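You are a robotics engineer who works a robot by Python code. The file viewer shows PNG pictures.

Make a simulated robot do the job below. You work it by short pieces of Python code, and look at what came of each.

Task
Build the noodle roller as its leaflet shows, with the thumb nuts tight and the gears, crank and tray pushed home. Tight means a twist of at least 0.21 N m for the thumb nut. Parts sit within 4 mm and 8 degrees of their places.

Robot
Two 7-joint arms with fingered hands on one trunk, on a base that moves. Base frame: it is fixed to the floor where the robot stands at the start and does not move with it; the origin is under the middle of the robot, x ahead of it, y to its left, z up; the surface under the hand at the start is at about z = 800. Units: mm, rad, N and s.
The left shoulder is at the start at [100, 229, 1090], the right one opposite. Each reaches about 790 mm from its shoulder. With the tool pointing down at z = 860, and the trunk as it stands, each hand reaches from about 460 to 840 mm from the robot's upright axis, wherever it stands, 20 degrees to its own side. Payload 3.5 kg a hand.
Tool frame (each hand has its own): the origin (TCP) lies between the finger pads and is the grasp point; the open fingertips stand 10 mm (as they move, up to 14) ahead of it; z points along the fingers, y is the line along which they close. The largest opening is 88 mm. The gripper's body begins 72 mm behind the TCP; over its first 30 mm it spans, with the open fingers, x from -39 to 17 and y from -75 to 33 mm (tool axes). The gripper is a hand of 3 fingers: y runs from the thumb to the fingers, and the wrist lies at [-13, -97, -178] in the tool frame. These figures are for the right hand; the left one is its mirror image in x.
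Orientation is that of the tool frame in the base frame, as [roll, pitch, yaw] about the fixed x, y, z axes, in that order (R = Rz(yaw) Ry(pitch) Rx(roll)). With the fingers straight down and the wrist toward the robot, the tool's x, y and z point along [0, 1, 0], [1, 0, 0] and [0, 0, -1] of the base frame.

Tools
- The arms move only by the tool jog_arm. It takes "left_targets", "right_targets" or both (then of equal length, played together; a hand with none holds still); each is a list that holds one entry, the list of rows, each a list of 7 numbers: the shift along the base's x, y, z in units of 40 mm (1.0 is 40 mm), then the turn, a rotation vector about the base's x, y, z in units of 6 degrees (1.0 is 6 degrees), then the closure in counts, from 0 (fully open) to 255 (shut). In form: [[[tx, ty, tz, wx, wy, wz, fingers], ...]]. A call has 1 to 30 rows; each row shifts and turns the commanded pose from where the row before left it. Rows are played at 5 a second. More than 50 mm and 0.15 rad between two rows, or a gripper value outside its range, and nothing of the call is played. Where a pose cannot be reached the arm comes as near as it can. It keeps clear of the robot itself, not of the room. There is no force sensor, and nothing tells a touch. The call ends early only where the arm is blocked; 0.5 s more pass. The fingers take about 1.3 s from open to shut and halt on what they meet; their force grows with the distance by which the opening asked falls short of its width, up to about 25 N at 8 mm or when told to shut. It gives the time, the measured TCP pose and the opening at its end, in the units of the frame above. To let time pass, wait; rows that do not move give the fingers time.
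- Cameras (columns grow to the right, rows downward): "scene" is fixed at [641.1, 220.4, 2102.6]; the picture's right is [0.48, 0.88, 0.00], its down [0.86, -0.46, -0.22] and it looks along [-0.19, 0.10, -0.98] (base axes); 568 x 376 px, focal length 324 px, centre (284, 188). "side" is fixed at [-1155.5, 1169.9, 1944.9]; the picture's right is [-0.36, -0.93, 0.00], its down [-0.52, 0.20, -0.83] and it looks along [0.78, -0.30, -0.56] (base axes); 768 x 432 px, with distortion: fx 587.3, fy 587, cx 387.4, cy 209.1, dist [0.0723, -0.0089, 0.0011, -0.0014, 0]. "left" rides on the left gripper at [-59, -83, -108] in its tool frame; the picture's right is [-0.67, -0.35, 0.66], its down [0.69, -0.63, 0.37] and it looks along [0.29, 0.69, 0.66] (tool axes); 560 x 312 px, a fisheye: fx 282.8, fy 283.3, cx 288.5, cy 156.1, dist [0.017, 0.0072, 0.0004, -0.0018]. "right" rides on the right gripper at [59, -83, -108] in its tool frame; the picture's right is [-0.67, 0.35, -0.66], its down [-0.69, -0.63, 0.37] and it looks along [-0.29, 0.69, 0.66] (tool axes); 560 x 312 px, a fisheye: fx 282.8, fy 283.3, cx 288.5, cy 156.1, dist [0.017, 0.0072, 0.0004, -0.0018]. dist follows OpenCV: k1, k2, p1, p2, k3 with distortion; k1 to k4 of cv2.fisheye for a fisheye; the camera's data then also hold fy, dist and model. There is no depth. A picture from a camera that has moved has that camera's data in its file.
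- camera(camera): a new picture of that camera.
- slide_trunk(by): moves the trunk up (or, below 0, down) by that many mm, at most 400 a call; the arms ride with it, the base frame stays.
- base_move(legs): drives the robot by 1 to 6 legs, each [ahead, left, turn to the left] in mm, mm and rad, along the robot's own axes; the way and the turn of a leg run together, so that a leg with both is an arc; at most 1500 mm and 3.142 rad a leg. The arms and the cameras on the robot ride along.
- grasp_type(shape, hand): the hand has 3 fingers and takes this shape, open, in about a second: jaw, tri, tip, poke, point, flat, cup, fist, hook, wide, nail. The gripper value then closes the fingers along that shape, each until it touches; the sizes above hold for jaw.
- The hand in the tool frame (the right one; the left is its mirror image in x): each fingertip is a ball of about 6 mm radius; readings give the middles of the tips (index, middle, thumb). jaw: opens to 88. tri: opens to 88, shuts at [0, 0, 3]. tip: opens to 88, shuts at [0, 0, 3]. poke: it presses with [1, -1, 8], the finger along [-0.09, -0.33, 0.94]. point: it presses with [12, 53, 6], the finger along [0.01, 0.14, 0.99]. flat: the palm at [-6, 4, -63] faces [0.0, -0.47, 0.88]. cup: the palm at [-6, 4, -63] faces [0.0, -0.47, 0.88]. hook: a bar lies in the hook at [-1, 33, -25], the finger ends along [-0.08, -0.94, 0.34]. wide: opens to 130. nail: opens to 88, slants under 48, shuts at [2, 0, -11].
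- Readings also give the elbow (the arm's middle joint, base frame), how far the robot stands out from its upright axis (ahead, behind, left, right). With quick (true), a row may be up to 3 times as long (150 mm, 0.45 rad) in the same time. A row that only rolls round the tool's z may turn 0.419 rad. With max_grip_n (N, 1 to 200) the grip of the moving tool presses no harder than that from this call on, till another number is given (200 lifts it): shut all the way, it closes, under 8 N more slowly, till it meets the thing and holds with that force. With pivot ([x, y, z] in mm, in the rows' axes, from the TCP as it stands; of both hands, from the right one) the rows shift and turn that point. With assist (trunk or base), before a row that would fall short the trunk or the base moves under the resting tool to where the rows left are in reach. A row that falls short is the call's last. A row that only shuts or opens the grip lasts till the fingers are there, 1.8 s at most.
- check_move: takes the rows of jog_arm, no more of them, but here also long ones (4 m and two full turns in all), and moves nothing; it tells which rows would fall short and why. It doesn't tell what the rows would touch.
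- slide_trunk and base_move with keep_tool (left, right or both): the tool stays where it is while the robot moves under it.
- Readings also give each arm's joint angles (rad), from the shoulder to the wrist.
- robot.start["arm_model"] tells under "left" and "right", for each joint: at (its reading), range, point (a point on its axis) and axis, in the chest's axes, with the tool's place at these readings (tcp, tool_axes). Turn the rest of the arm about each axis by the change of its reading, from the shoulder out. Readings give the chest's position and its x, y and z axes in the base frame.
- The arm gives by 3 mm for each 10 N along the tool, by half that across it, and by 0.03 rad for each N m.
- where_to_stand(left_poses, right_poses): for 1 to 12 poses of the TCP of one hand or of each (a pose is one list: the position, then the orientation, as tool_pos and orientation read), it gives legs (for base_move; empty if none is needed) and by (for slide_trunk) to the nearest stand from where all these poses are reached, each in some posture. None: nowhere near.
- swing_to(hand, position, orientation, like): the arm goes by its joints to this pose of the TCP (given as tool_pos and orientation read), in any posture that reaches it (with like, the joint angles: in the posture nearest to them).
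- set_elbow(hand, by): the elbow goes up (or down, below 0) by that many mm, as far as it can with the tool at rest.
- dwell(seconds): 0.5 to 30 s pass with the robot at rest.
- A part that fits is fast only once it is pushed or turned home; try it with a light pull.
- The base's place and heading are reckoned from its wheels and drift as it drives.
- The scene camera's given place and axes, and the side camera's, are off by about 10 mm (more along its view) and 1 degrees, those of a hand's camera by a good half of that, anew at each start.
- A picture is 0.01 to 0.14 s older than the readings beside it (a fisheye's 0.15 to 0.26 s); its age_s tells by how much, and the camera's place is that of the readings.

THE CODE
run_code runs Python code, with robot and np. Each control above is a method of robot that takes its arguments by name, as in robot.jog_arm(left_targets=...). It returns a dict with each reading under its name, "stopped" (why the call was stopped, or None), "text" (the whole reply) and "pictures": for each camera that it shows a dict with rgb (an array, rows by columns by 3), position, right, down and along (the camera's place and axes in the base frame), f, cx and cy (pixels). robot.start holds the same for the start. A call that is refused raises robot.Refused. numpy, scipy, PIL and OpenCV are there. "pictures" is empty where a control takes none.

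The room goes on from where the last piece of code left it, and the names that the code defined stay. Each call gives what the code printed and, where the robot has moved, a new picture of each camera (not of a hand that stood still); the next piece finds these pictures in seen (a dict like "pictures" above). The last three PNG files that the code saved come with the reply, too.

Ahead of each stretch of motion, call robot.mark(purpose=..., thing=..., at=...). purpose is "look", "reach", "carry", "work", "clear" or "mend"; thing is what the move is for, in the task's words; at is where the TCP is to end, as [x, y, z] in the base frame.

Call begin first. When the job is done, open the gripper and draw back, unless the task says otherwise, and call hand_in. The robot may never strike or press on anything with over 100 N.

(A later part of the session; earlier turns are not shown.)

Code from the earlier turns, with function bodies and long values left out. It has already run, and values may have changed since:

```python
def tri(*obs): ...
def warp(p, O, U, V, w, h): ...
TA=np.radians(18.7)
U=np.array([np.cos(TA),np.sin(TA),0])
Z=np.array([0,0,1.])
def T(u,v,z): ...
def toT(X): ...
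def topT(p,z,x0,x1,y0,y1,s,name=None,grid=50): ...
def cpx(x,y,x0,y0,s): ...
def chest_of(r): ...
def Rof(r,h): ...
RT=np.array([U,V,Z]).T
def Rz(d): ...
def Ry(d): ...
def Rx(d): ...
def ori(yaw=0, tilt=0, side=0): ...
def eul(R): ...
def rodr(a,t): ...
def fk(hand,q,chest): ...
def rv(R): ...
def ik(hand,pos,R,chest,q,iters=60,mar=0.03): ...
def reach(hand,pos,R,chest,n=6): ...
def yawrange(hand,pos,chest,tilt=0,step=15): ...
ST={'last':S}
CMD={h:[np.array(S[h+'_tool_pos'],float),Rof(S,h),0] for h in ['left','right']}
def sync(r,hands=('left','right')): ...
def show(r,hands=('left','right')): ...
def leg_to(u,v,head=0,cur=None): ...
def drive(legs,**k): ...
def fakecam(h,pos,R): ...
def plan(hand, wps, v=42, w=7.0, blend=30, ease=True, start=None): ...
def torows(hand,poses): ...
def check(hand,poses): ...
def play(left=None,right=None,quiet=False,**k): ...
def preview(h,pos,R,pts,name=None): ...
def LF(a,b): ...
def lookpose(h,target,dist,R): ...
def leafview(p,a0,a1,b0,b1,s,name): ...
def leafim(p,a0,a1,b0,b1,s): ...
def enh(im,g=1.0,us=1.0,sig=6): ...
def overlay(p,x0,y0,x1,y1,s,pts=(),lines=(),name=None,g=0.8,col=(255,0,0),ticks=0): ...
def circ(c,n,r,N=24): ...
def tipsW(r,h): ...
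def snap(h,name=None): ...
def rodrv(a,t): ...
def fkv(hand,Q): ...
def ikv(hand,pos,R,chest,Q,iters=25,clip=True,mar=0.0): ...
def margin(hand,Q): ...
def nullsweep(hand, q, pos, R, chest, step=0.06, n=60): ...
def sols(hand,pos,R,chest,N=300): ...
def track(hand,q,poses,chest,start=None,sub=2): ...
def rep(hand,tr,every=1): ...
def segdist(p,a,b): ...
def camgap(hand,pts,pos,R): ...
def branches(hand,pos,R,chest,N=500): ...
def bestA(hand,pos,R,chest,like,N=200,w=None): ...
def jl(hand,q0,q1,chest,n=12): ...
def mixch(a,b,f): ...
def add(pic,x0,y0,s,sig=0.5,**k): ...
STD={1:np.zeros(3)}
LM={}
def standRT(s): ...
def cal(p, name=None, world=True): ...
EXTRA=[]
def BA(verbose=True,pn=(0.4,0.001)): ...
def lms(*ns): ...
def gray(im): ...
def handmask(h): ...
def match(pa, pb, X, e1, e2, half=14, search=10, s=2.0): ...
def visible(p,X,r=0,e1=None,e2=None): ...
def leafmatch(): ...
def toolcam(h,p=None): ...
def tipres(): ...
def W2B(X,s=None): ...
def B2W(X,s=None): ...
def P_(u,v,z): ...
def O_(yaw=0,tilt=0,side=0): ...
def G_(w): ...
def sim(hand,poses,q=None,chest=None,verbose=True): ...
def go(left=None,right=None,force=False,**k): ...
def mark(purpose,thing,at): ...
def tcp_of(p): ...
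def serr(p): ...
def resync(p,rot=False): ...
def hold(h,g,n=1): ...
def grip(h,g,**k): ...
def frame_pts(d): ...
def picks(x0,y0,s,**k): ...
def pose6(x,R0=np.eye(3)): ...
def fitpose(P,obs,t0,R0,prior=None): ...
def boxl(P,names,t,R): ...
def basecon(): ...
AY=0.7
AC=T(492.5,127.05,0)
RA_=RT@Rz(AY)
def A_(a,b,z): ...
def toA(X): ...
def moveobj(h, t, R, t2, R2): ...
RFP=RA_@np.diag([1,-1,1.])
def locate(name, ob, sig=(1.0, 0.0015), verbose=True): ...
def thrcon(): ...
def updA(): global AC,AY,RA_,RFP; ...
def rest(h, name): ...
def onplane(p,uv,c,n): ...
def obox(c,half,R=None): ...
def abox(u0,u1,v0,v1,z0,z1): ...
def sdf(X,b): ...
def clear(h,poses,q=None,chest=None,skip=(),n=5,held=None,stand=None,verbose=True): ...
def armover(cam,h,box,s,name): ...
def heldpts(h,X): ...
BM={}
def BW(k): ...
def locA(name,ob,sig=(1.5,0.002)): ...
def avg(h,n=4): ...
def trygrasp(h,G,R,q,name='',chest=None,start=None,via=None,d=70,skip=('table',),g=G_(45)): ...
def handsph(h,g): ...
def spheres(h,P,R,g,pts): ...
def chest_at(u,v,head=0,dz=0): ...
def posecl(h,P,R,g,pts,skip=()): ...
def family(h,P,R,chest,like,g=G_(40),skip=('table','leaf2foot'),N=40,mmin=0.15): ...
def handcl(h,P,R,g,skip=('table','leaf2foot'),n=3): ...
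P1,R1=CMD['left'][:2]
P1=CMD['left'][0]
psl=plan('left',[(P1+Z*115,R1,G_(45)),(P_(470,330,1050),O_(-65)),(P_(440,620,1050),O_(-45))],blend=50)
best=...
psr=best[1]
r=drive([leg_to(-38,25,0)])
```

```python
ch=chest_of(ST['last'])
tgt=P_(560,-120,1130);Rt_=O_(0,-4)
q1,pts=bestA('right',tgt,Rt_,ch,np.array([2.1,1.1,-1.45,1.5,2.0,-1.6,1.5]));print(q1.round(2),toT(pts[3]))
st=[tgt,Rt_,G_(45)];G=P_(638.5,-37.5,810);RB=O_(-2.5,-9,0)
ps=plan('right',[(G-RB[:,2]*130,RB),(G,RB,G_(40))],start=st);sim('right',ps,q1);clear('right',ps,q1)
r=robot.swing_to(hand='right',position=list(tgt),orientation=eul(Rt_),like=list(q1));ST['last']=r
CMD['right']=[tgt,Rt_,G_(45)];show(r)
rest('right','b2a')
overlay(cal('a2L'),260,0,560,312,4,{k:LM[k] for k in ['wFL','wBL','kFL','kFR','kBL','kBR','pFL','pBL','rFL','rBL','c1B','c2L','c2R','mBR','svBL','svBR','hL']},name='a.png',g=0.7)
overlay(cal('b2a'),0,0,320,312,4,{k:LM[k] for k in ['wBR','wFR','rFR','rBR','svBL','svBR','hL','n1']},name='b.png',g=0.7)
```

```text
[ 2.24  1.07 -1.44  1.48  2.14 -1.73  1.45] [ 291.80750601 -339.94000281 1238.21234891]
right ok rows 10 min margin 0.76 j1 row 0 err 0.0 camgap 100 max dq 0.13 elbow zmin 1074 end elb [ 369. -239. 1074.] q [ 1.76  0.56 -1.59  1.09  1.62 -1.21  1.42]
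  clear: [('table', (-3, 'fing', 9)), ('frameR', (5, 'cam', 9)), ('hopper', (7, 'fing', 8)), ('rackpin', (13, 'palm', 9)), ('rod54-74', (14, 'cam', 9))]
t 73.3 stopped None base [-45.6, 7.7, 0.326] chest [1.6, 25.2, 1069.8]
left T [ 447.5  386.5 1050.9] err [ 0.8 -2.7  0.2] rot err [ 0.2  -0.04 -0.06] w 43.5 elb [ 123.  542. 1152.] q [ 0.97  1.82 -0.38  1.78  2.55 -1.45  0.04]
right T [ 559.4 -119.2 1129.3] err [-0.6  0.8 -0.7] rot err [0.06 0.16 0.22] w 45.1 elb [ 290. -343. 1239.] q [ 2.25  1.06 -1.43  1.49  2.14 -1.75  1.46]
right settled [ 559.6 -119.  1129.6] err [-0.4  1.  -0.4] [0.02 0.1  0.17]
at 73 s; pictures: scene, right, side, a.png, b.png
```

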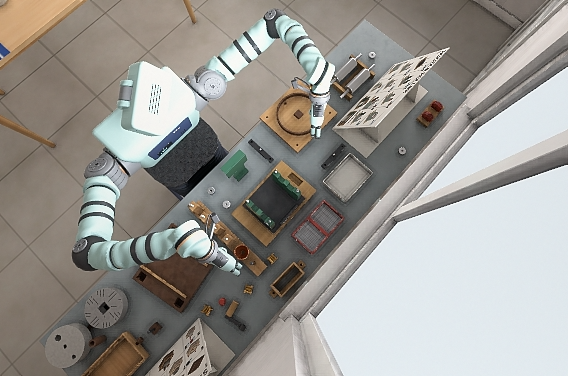

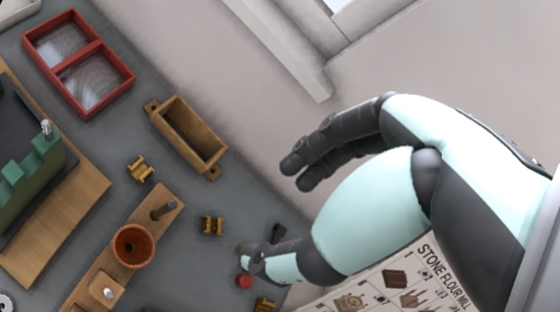

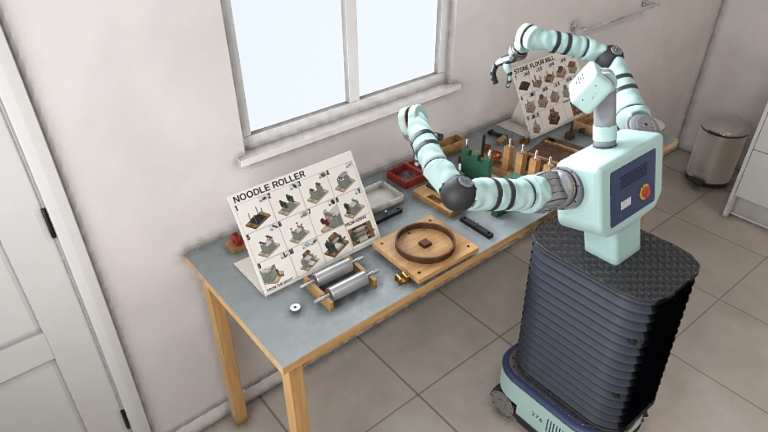

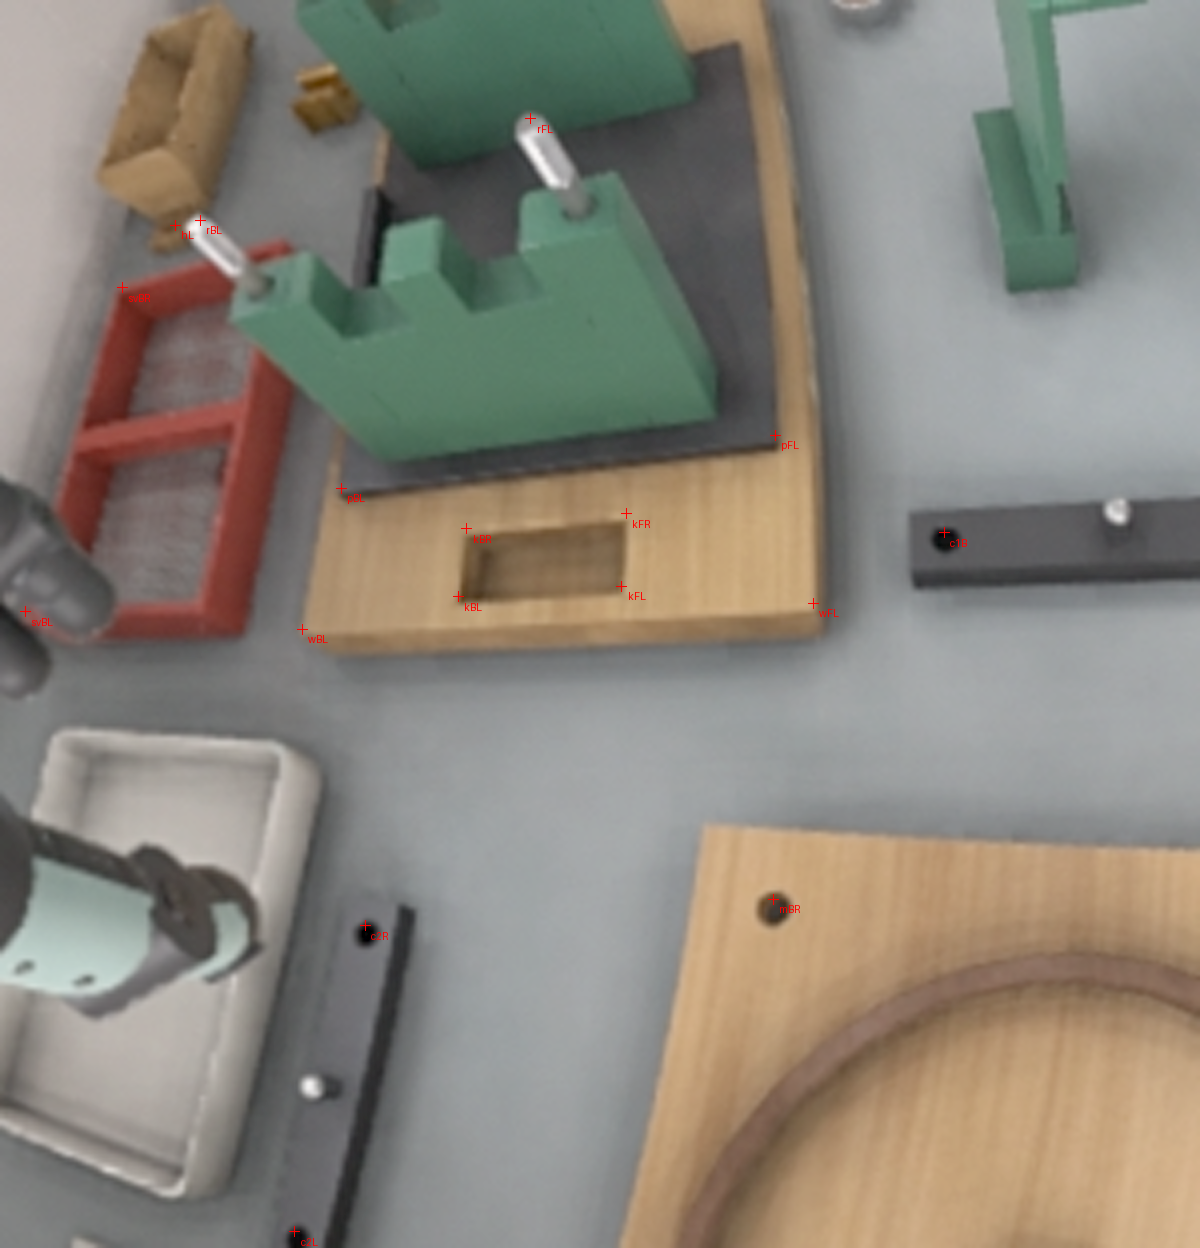

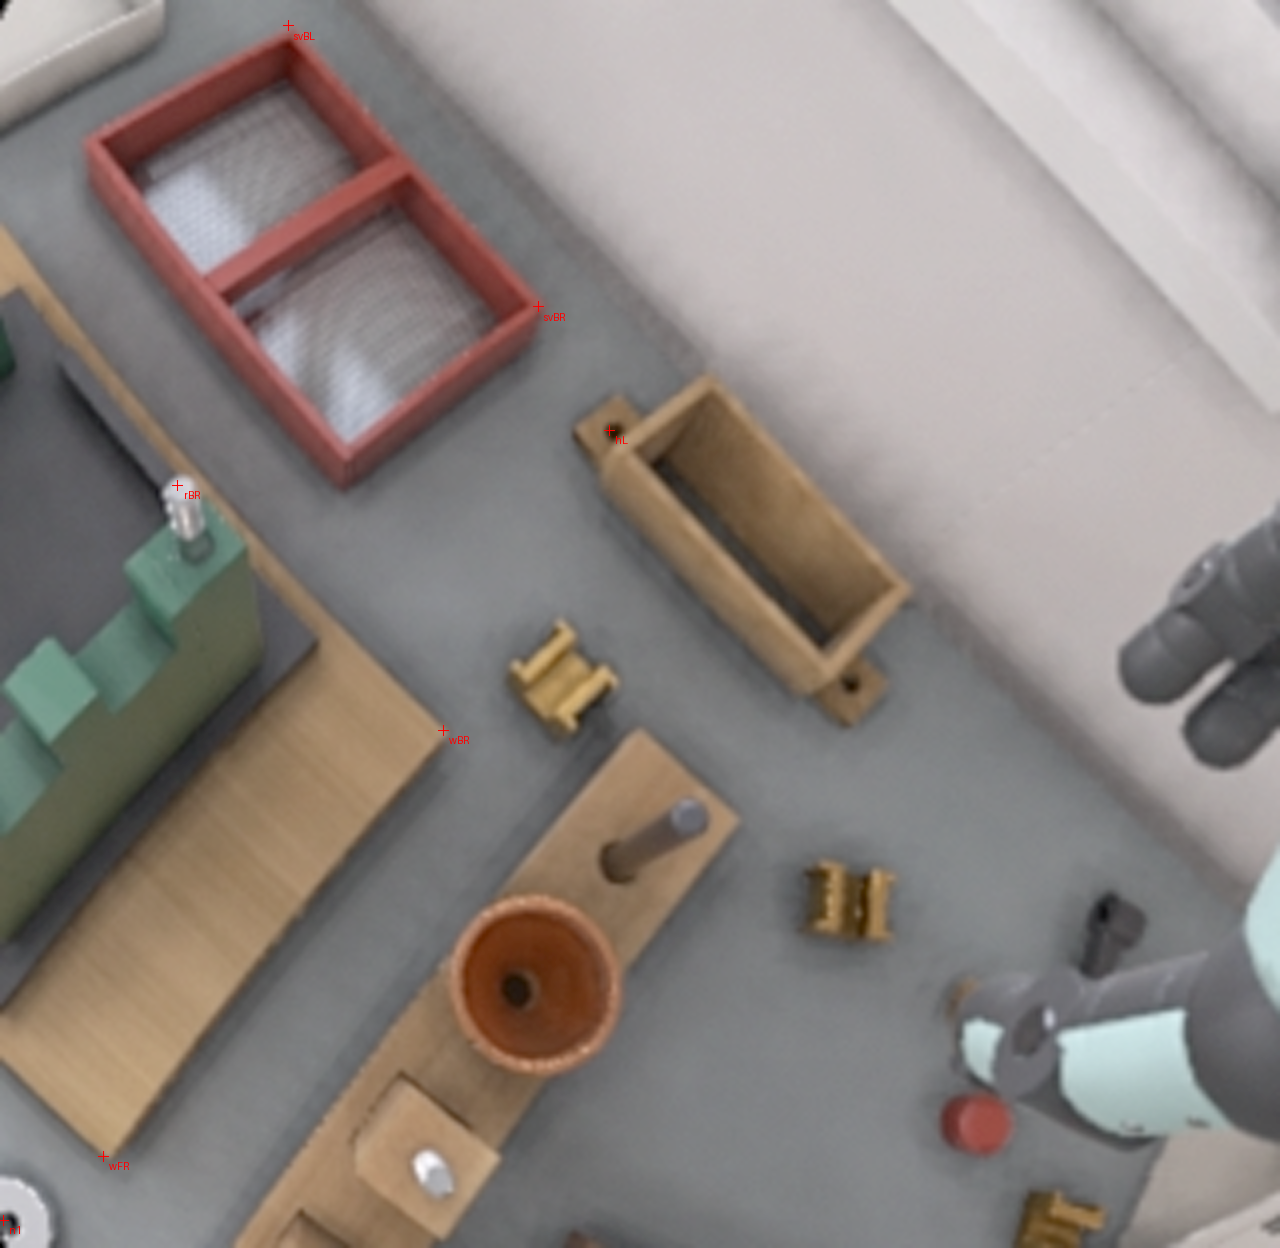

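```python
add('a2L',260,0,4,c1B=(945,539),c2R=(367,933),c2L=(297,1238),c2P=(313,1087),mBR=(773,908),mcBR=(704,823),svBR=(122,290))
add('b2a',0,0,4,svBL=(291,32),svBR=(543,311),hL=(613,433),hR=(852,684),n1=(8,1225),pin=(688,817),post1=(437,1185),rkBL=(641,727),rkBR=(743,820))
add('r1',0,0,5,pin=(1473,662),post1=(1387,972),rkBL=(1280,650));add('hiR',0,0,5,pin=(1049,927),post1=(908,1165),rkBL=(972,880))
add('f2h',180,0,4,n1=(1301,338),n2=(1438,91),hL=(643,1217));add('f2i',180,0,4,n1=(1316,286),n2=(1457,30),hL=(654,1172))
BA(1,pn=(0.9,0.0015))
pts={k:LM[k] for k in ['svBL','svBR','hL','hR','n1','n2','pin','post1','rkBL','wBR','wFR','rBR','rFR','rBL','rFL','wBL']}
overlay(cal('a2R'),0,40,320,312,5,pts,name='a.png',g=0.7);overlay(cal('a1R'),0,40,320,312,5,pts,name='b.png',g=0.7)
```

```text
chi2/n 0.2 878
left dt(tool) [  5.  -11.1   3. ] +- [0.5 0.5 0.9] dr [-0.31 -0.47 -0.07] +- [0.08 0.08 0.07]
right dt(tool) [-3.9  5.   4. ] +- [1. 1. 1.] dr [ 0.19 -0.18 -0.08] +- [0.13 0.13 0.1 ]
scene [-3.5  8.6 -2.1] [ 0.27  0.31 -0.26]
side [-5.9 -0.1  4.8] [ 0.27 -0.28 -0.31]
stand 0 [ 0.4 -1.7] -0.47 +- [1.2 1.2]
stand 2 [ 0.4 -0.6] -0.01 +- [0.9 0.9]
f1j 11 rms 0.92 [('wFR', [1.3, -1.4]), ('n1', [1.4, -1.3])] (array([-0.6,  0.1,  0.4]), array([-0.05, -0.  ,  0.16]))
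at 73 s; pictures: a.png, b.png
```

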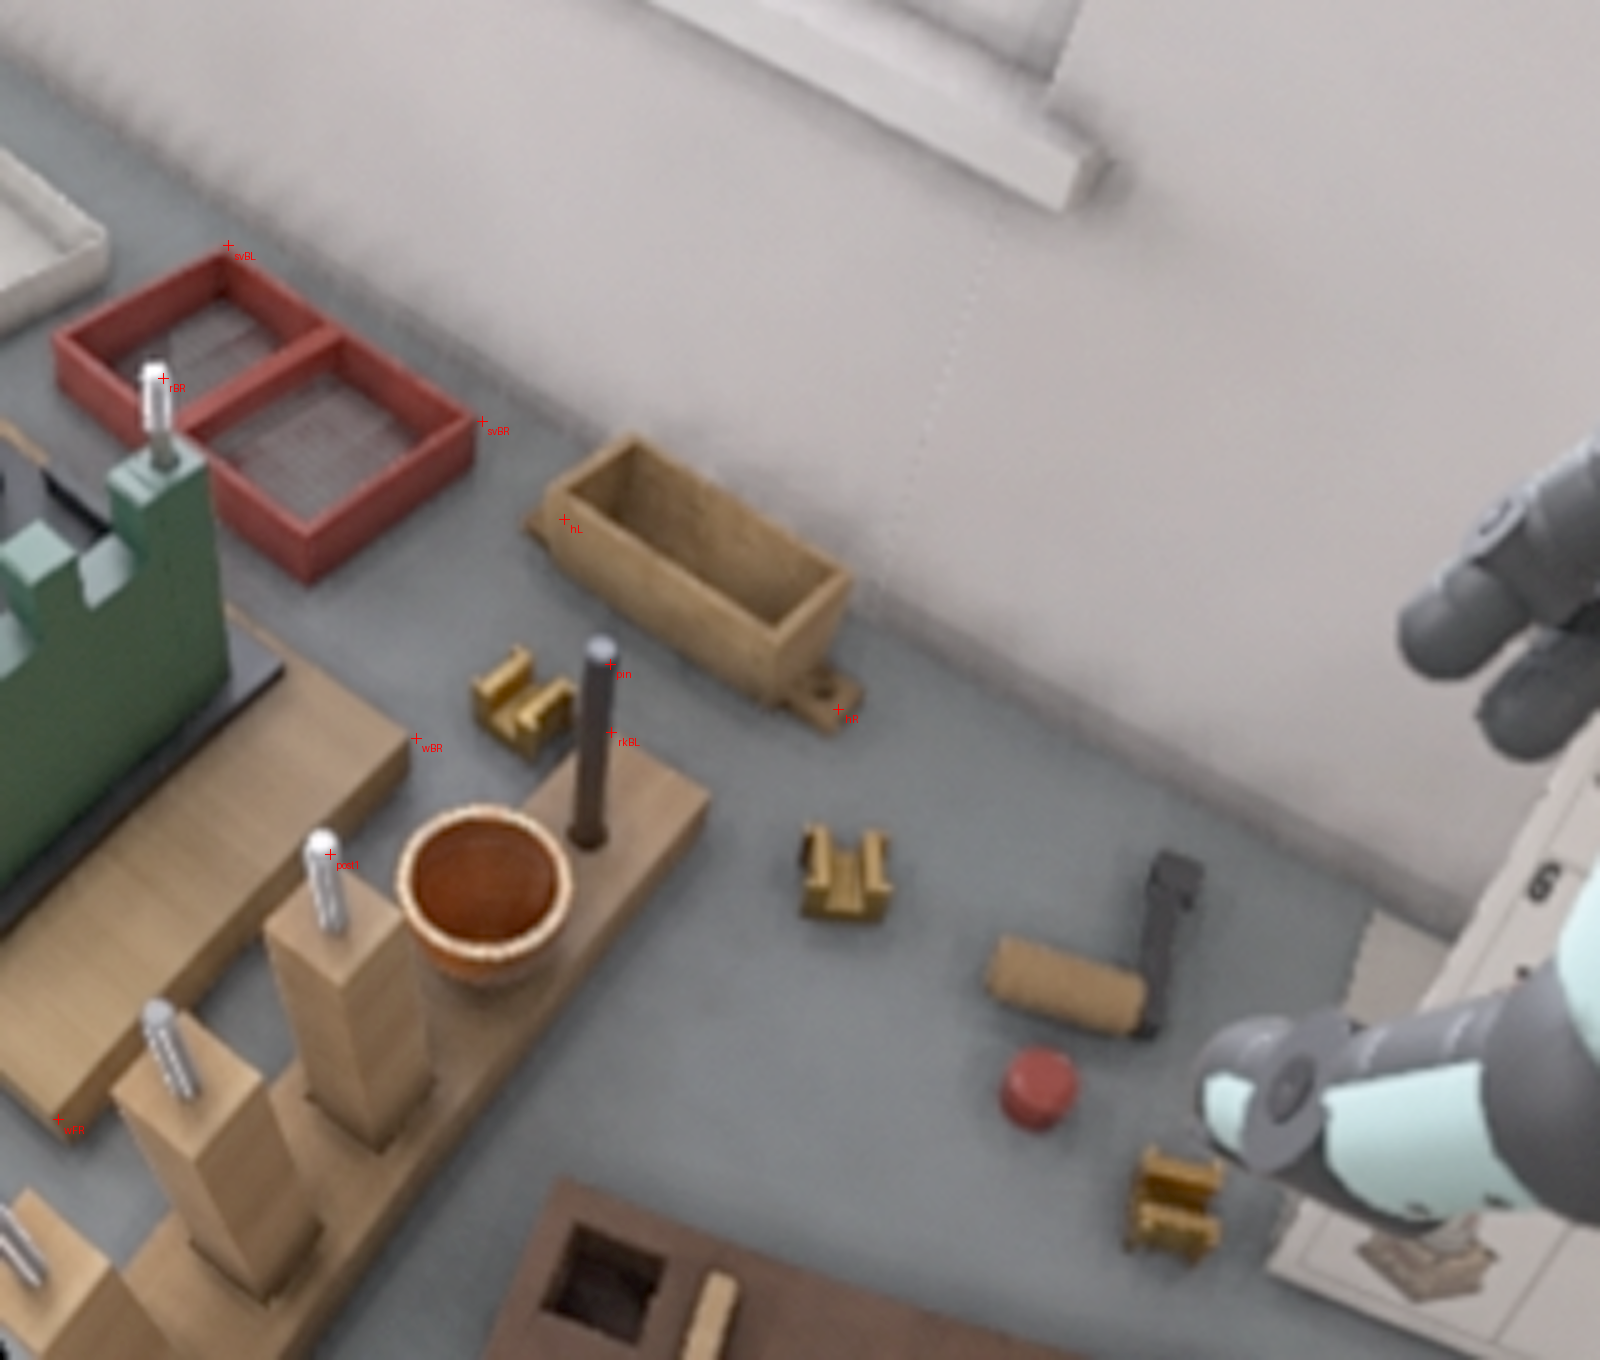

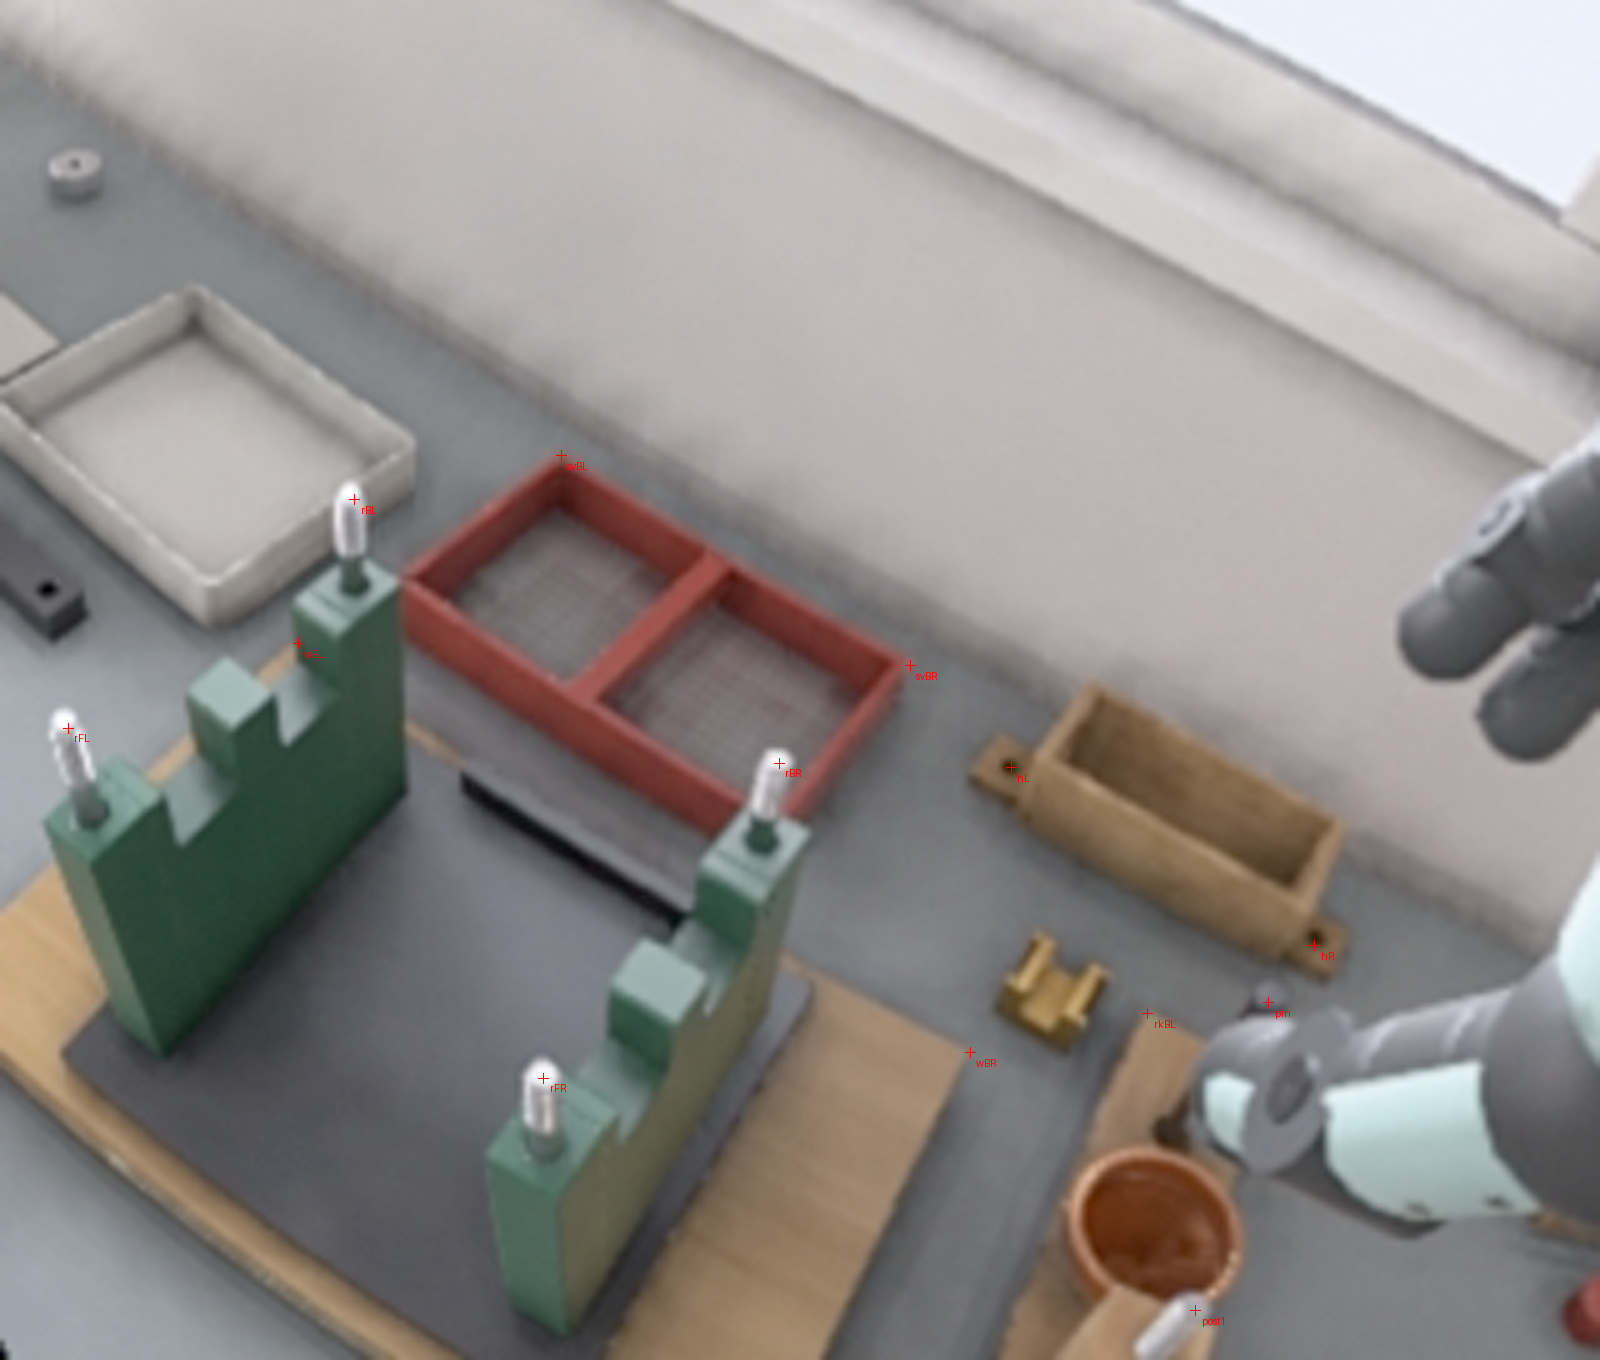

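```python
add('a2R',0,40,5,svBL=(226,247),svBR=(477,419),hR=(826,692),pin=(601,651),post1=(322,844),rkBR=(711,795),ArBR=(154,372),AwBR=(410,736),AwFR=(58,1121),ApBR=(283,662))
add('a1R',0,40,5,svBL=(560,456),svBR=(908,665),hL=(1009,767),hR=(1316,938),c2R=(47,589),lfoot=(60,346),nB=(74,164),rkBL=(1146,1013),post1=(1198,1306),ArFL=(63,721),ArBL=(352,493),ArFR=(541,1073),ArBR=(777,762),AwBR=(967,1049),ApFL=(61,1049),ApBR=(813,985))
add('f2a',180,0,4,nB=(496,1241));add('s0scene',200,100,7,nB=(1416,355))
add('a2L',260,0,4,AwFL=(815,611),ApFL=(777,440),ApBL=(341,494),ApFR=(740,42),ArFL=(530,124),ArBL=(197,224))
add('b2a',0,0,4,AwBR=(447,735),AwFR=(108,1161),ArBR=(180,489),ApBR=(319,642),ApBL=(21,287))
add('f2h',180,0,4,AwFR=(1167,425),AwBR=(800,901),ApFR=(1281,561));add('f2i',180,0,4,AwFR=(1174,376),AwBR=(804,857),ApFR=(1285,516))
add('f2lR',0,0,5,AwBR=(1084,621),ApFR=(517,920),ArFR=(695,425),ArBR=(1068,172),ApFL=(12,355),hL=(1189,344),rkBL=(1279,645),svBR=(1118,200))
def rigid2(ns):
    X=np.array([LM['A'+n] for n in ns]);M=np.array([BM[n] for n in ns],float);mx,mm=X.mean(0),M.mean(0)
    a,b=(M-mm)[:,:2],(X-mx)[:,:2];th=np.arctan2((a[:,0]*b[:,1]-a[:,1]*b[:,0]).sum(),(a*b).sum());R=Rz(np.degrees(th))
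    return R,mx-R@mm,X-(M-mm)@R.T-mx
AN=['rFL','rBL','rFR','rBR','wBR','wFR','pBR','pFL','pBL','pFR']
def Acon():
    R,t,e=rigid2(AN);return np.r_[e.ravel()/0.6,t[2]/0.2]
BA(0,pn=(0.9,0.0015));EXTRA[:]=[tipres,basecon,thrcon,Acon];BA(1,pn=(0.9,0.0015))
updA();print('first place',toT(AC).round(1),AY)
R,t,e=rigid2(AN);print(toT(t).round(1),np.degrees(np.arctan2(R[1,0],R[0,0])-TA),np.abs(e).max());lms('pin','post1','hL','hR','nB','n1','n2')
def setA(t,yaw):
    global AC,RA_,AY,RFP
    AC=np.array([t[0],t[1],0.]);AY=yaw;RA_=RT@Rz(AY);RFP=RA_@np.diag([1,-1,1.])
setA(t,np.degrees(np.arctan2(R[1,0],R[0,0])-TA))
```

```text
chi2/n 0.21 984
left dt(tool) [  5.  -11.1   3.4] +- [0.5 0.5 0.5] dr [-0.29 -0.44 -0.07] +- [0.07 0.08 0.06]
right dt(tool) [-3.7  4.3  4.6] +- [0.8 0.8 0.6] dr [ 0.15 -0.31 -0.06] +- [0.1  0.1  0.08]
scene [-3.5  8.2 -2.3] [ 0.31  0.3  -0.27]
side [-5.8 -0.3  4.1] [ 0.28 -0.27 -0.3 ]
stand 0 [ 0.5 -1.9] -0.47 +- [1.2 1.2]
stand 2 [ 0.5 -1.1] -0.05 +- [0.8 0.8]
a2R 10 rms 0.67 [('AwFR', [-1.2, -1.0])] (array([ 0.3, -0.7, -0.4]), array([0.  , 0.01, 0.07]))
f1j 11 rms 0.92 [('wFR', [1.3, -1.4]), ('n1', [1.4, -1.4])] (array([-0.6,  0.1,  0.4]), array([-0.05,  0.  ,  0.16]))
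A [493.6 126.4 966.2] 0.78 [ 54.4  74.5 966.2]
first place [493.6 126.4   0. ] 0.7760759664944379
[493.3 126.6   0.1] 0.7190419258826817 0.5618322243607281
pin [598.8 -98.3 914.2]
post1 [472.7 -99.  949.8]
hL [735.5  20.3 809.2]
hR [ 730.2 -129.6  807.5]
nB [736.7 647.  816.2]
n1 [355.9  -8.8 815.2]
n2 [270.3 -10.8 816. ]
at 73 s; pictures: none, as the robot has not moved
```

```python
def block_pts(W=16.5,L=13.3,H=23.0,cw=6.5,cz=10.5):
    P={}
    for e,sx in(('L',1),('R',-1)):
        for f,sy in(('F',-1),('B',1)):
            P['t'+f+e]=[sy*L,sx*W,H];P['b'+f+e]=[sy*L,sx*W,0];P['c'+f+e]=[sy*L,sx*cw,cz];P['ct'+f+e]=[sy*L,sx*(cw+2),H]
    return {k:np.array(v,float) for k,v in P.items()}
BL_=[['bFL','bFR','tFR','ctFR','cFR','cFL','ctFL','tFL','bFL'],['bBL','bBR','tBR','ctBR','cBR','cBL','ctBL','tBL','bBL']]
BP=block_pts()
for uv in[(222,305),(285,385)]: print(toT(onplane(cal('r2'),cpx(*uv,210,95,12),T(626,0,0),U)).round(1))
RB=O_(3,1,0);G=P_(638.5,-37.5,810)
ps=plan('right',[(G+Z*150+U*5,RB,G_(42)),(G+Z*62,RB,G_(42))]);clear('right',ps)
r=go(right=ps);rest('right','b2b')
tB,RBk=T(638.5,-37.5,800),RT@Rz(-2.5)
overlay(cal('b2b'),150,150,290,290,9,{},[boxl(BP,l,tB,RBk) for l in BL_],name='a.png',g=0.7);overlay(cal('b2b'),150,150,290,290,9,name='b.png',g=0.7)
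armover('scene','right',(190,200,300,310),10,'c.png')
```

```text
[626.  -30.7 809.3]
[626.  -44.4 806.9]
  clear: [('rod54-74', (18, 'cam', 8)), ('hopper', (33, 'fing', 8)), ('wood', (39, 'thumb', 8)), ('frameR', (40, 'cam', 8)), ('rackpin', (42, 'thumb', 8))]
right ok rows 9 min margin 0.76 j1 row 0 err 0.0 camgap 100 max dq 0.09 elbow zmin 1103 end elb [ 364. -276. 1103.] q [ 1.81  0.7  -1.54  1.34  1.44 -1.21  1.52]
t 76.2 stopped None base [-45.6, 7.7, 0.326] chest [2.1, 24.1, 1069.0]
right T [639.9 -36.4 870.8] err [ 1.7 -0.2 -1.2] rot err [-0.23 -0.02 -0.08] w 43.7 elb [ 364. -280. 1104.] q [ 1.82  0.7  -1.54  1.35  1.44 -1.22  1.53]
right settled [641.2 -37.5 871.7] err [ 2.7  0.  -0.3] [-0.31 -0.02 -0.13]
at 76 s; pictures: scene, right, side, a.png, b.png, c.png
```

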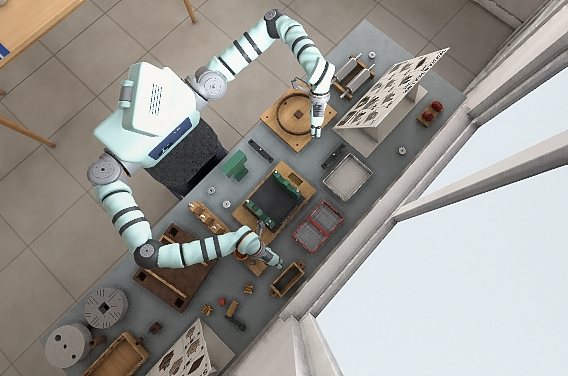

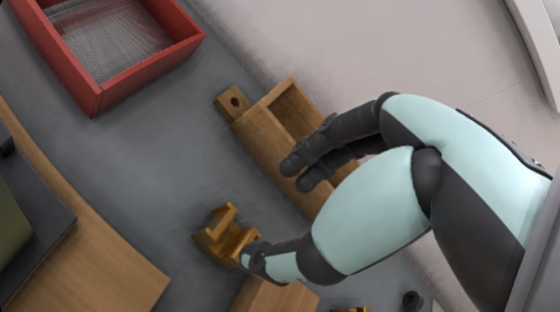

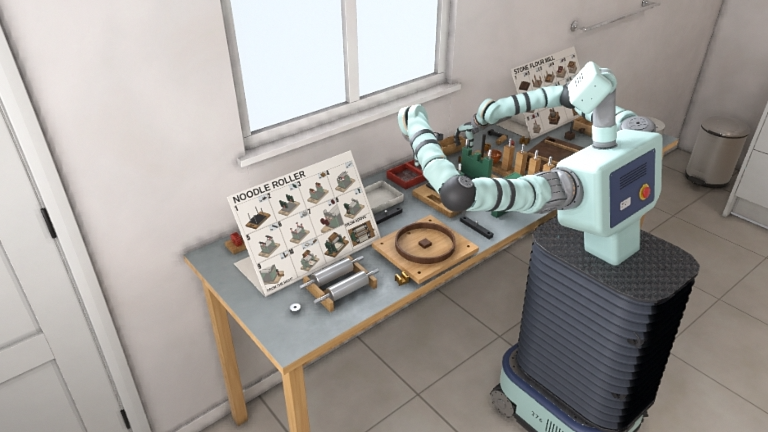

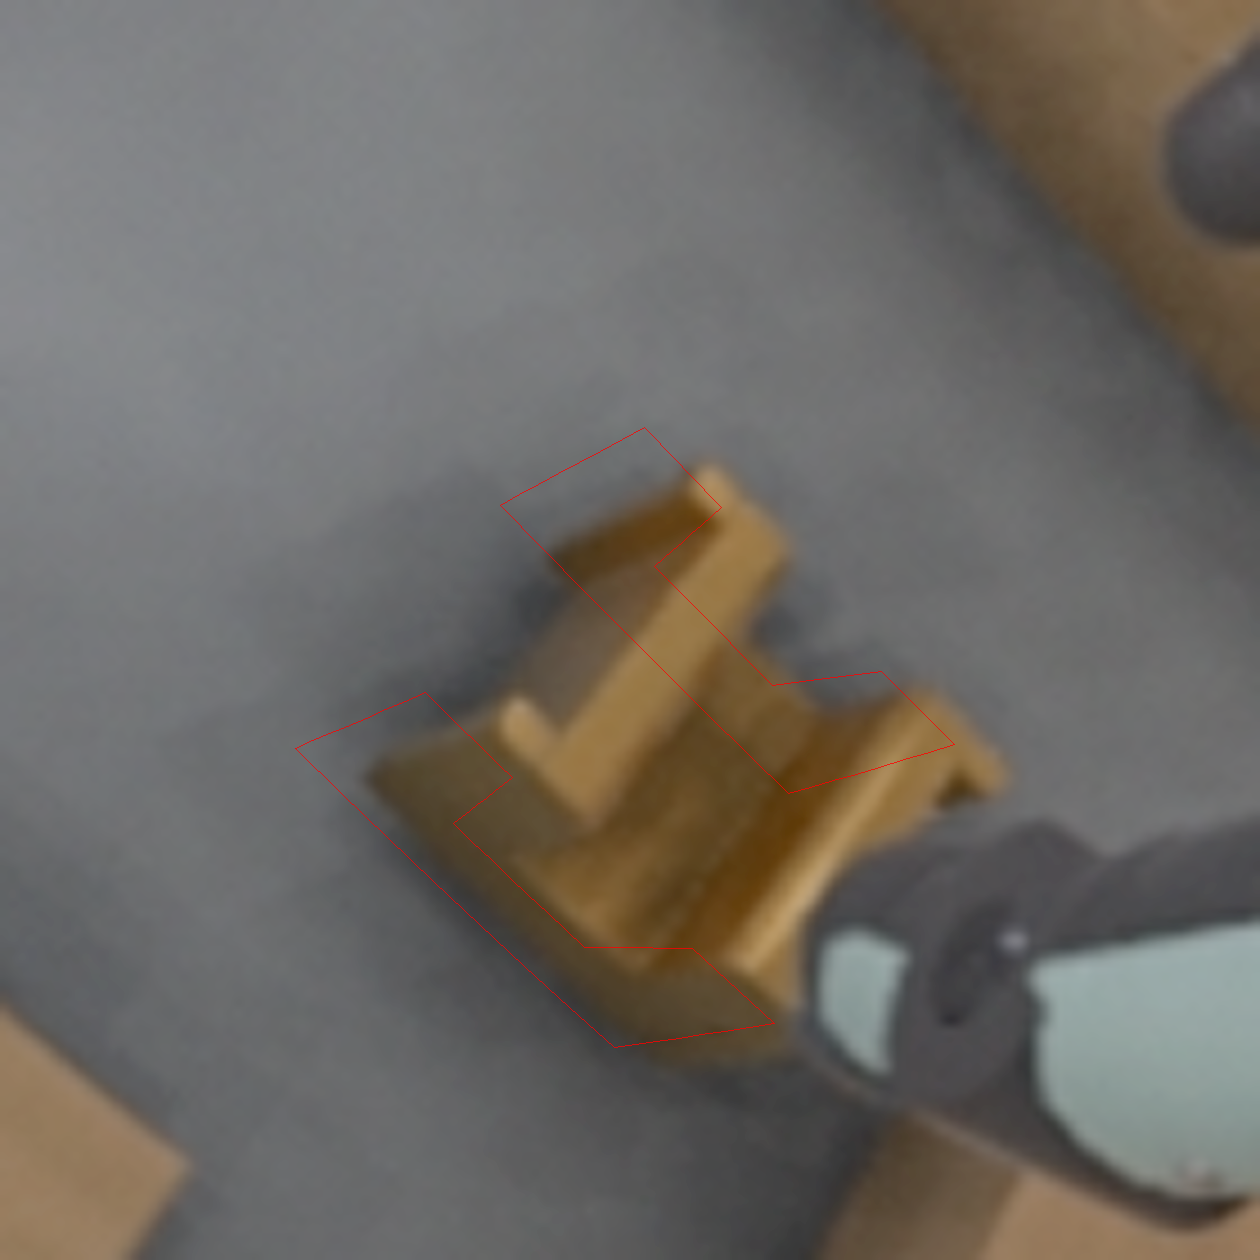

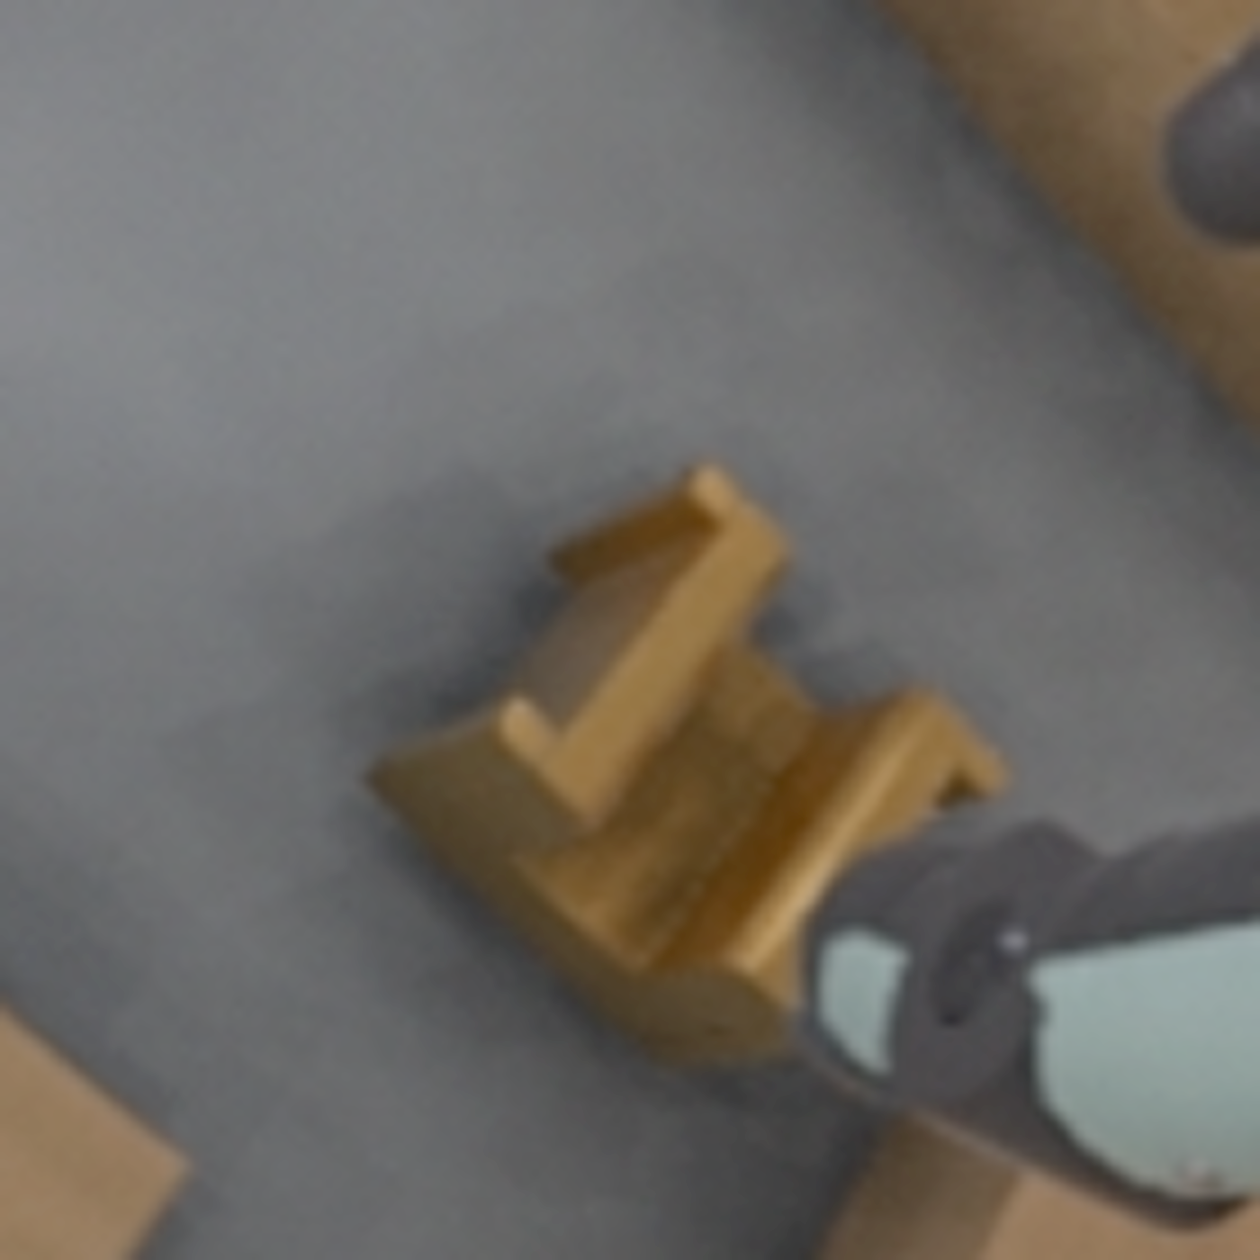

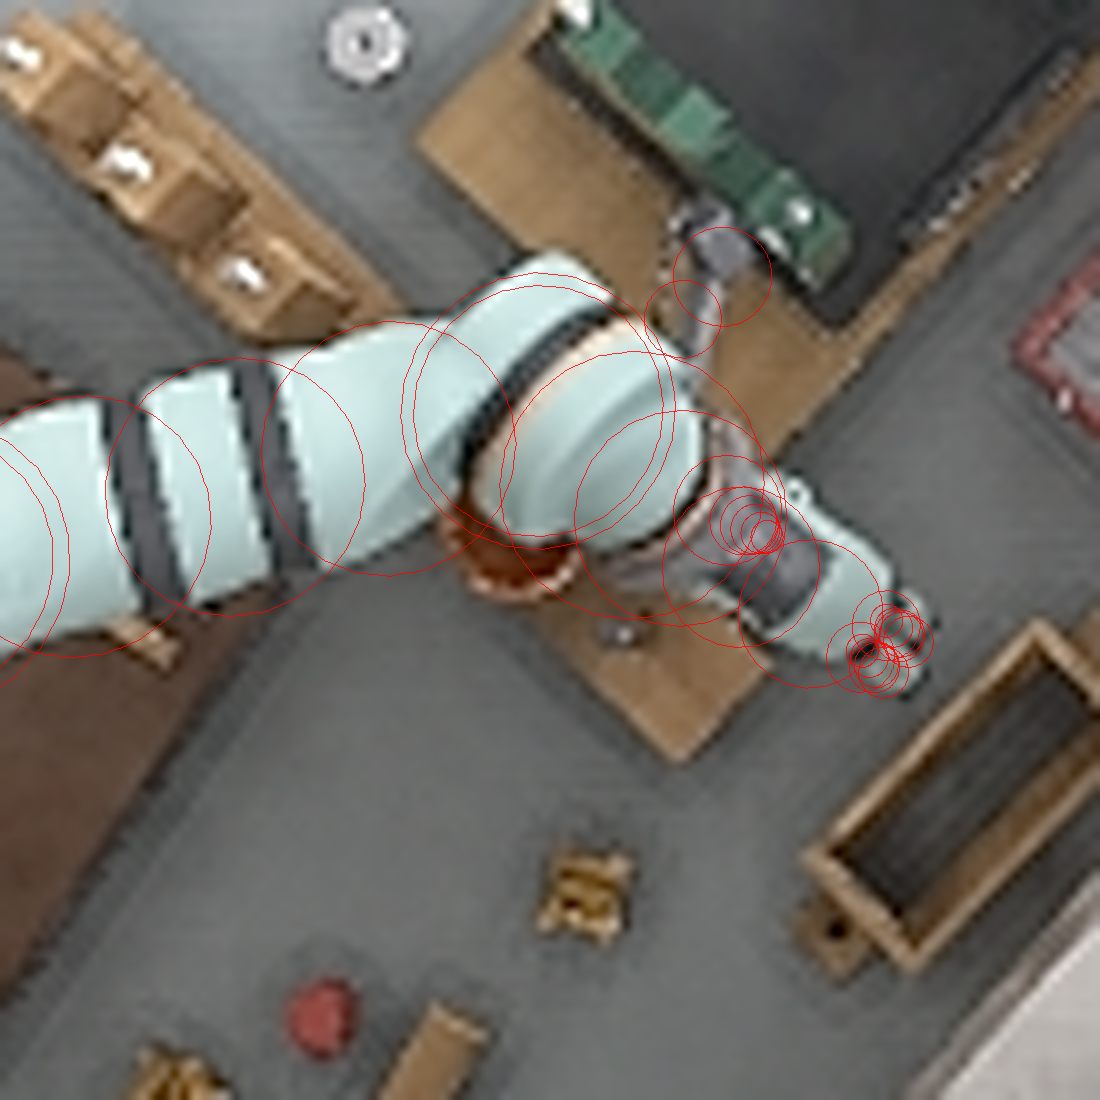

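```python
pts={k:LM[k] for k in ['svBR','hL','rkBL','rkBR','AwBR','ApBR']}
overlay(cal('b2b'),0,0,340,312,4,pts,name='a.png',g=0.7)
overlay(cal('b2a'),110,140,240,250,9,{},[boxl(BP,l,tB,RBk) for l in BL_],name='b.png',g=0.7)
```

```text
at 76 s; pictures: a.png, b.png
```

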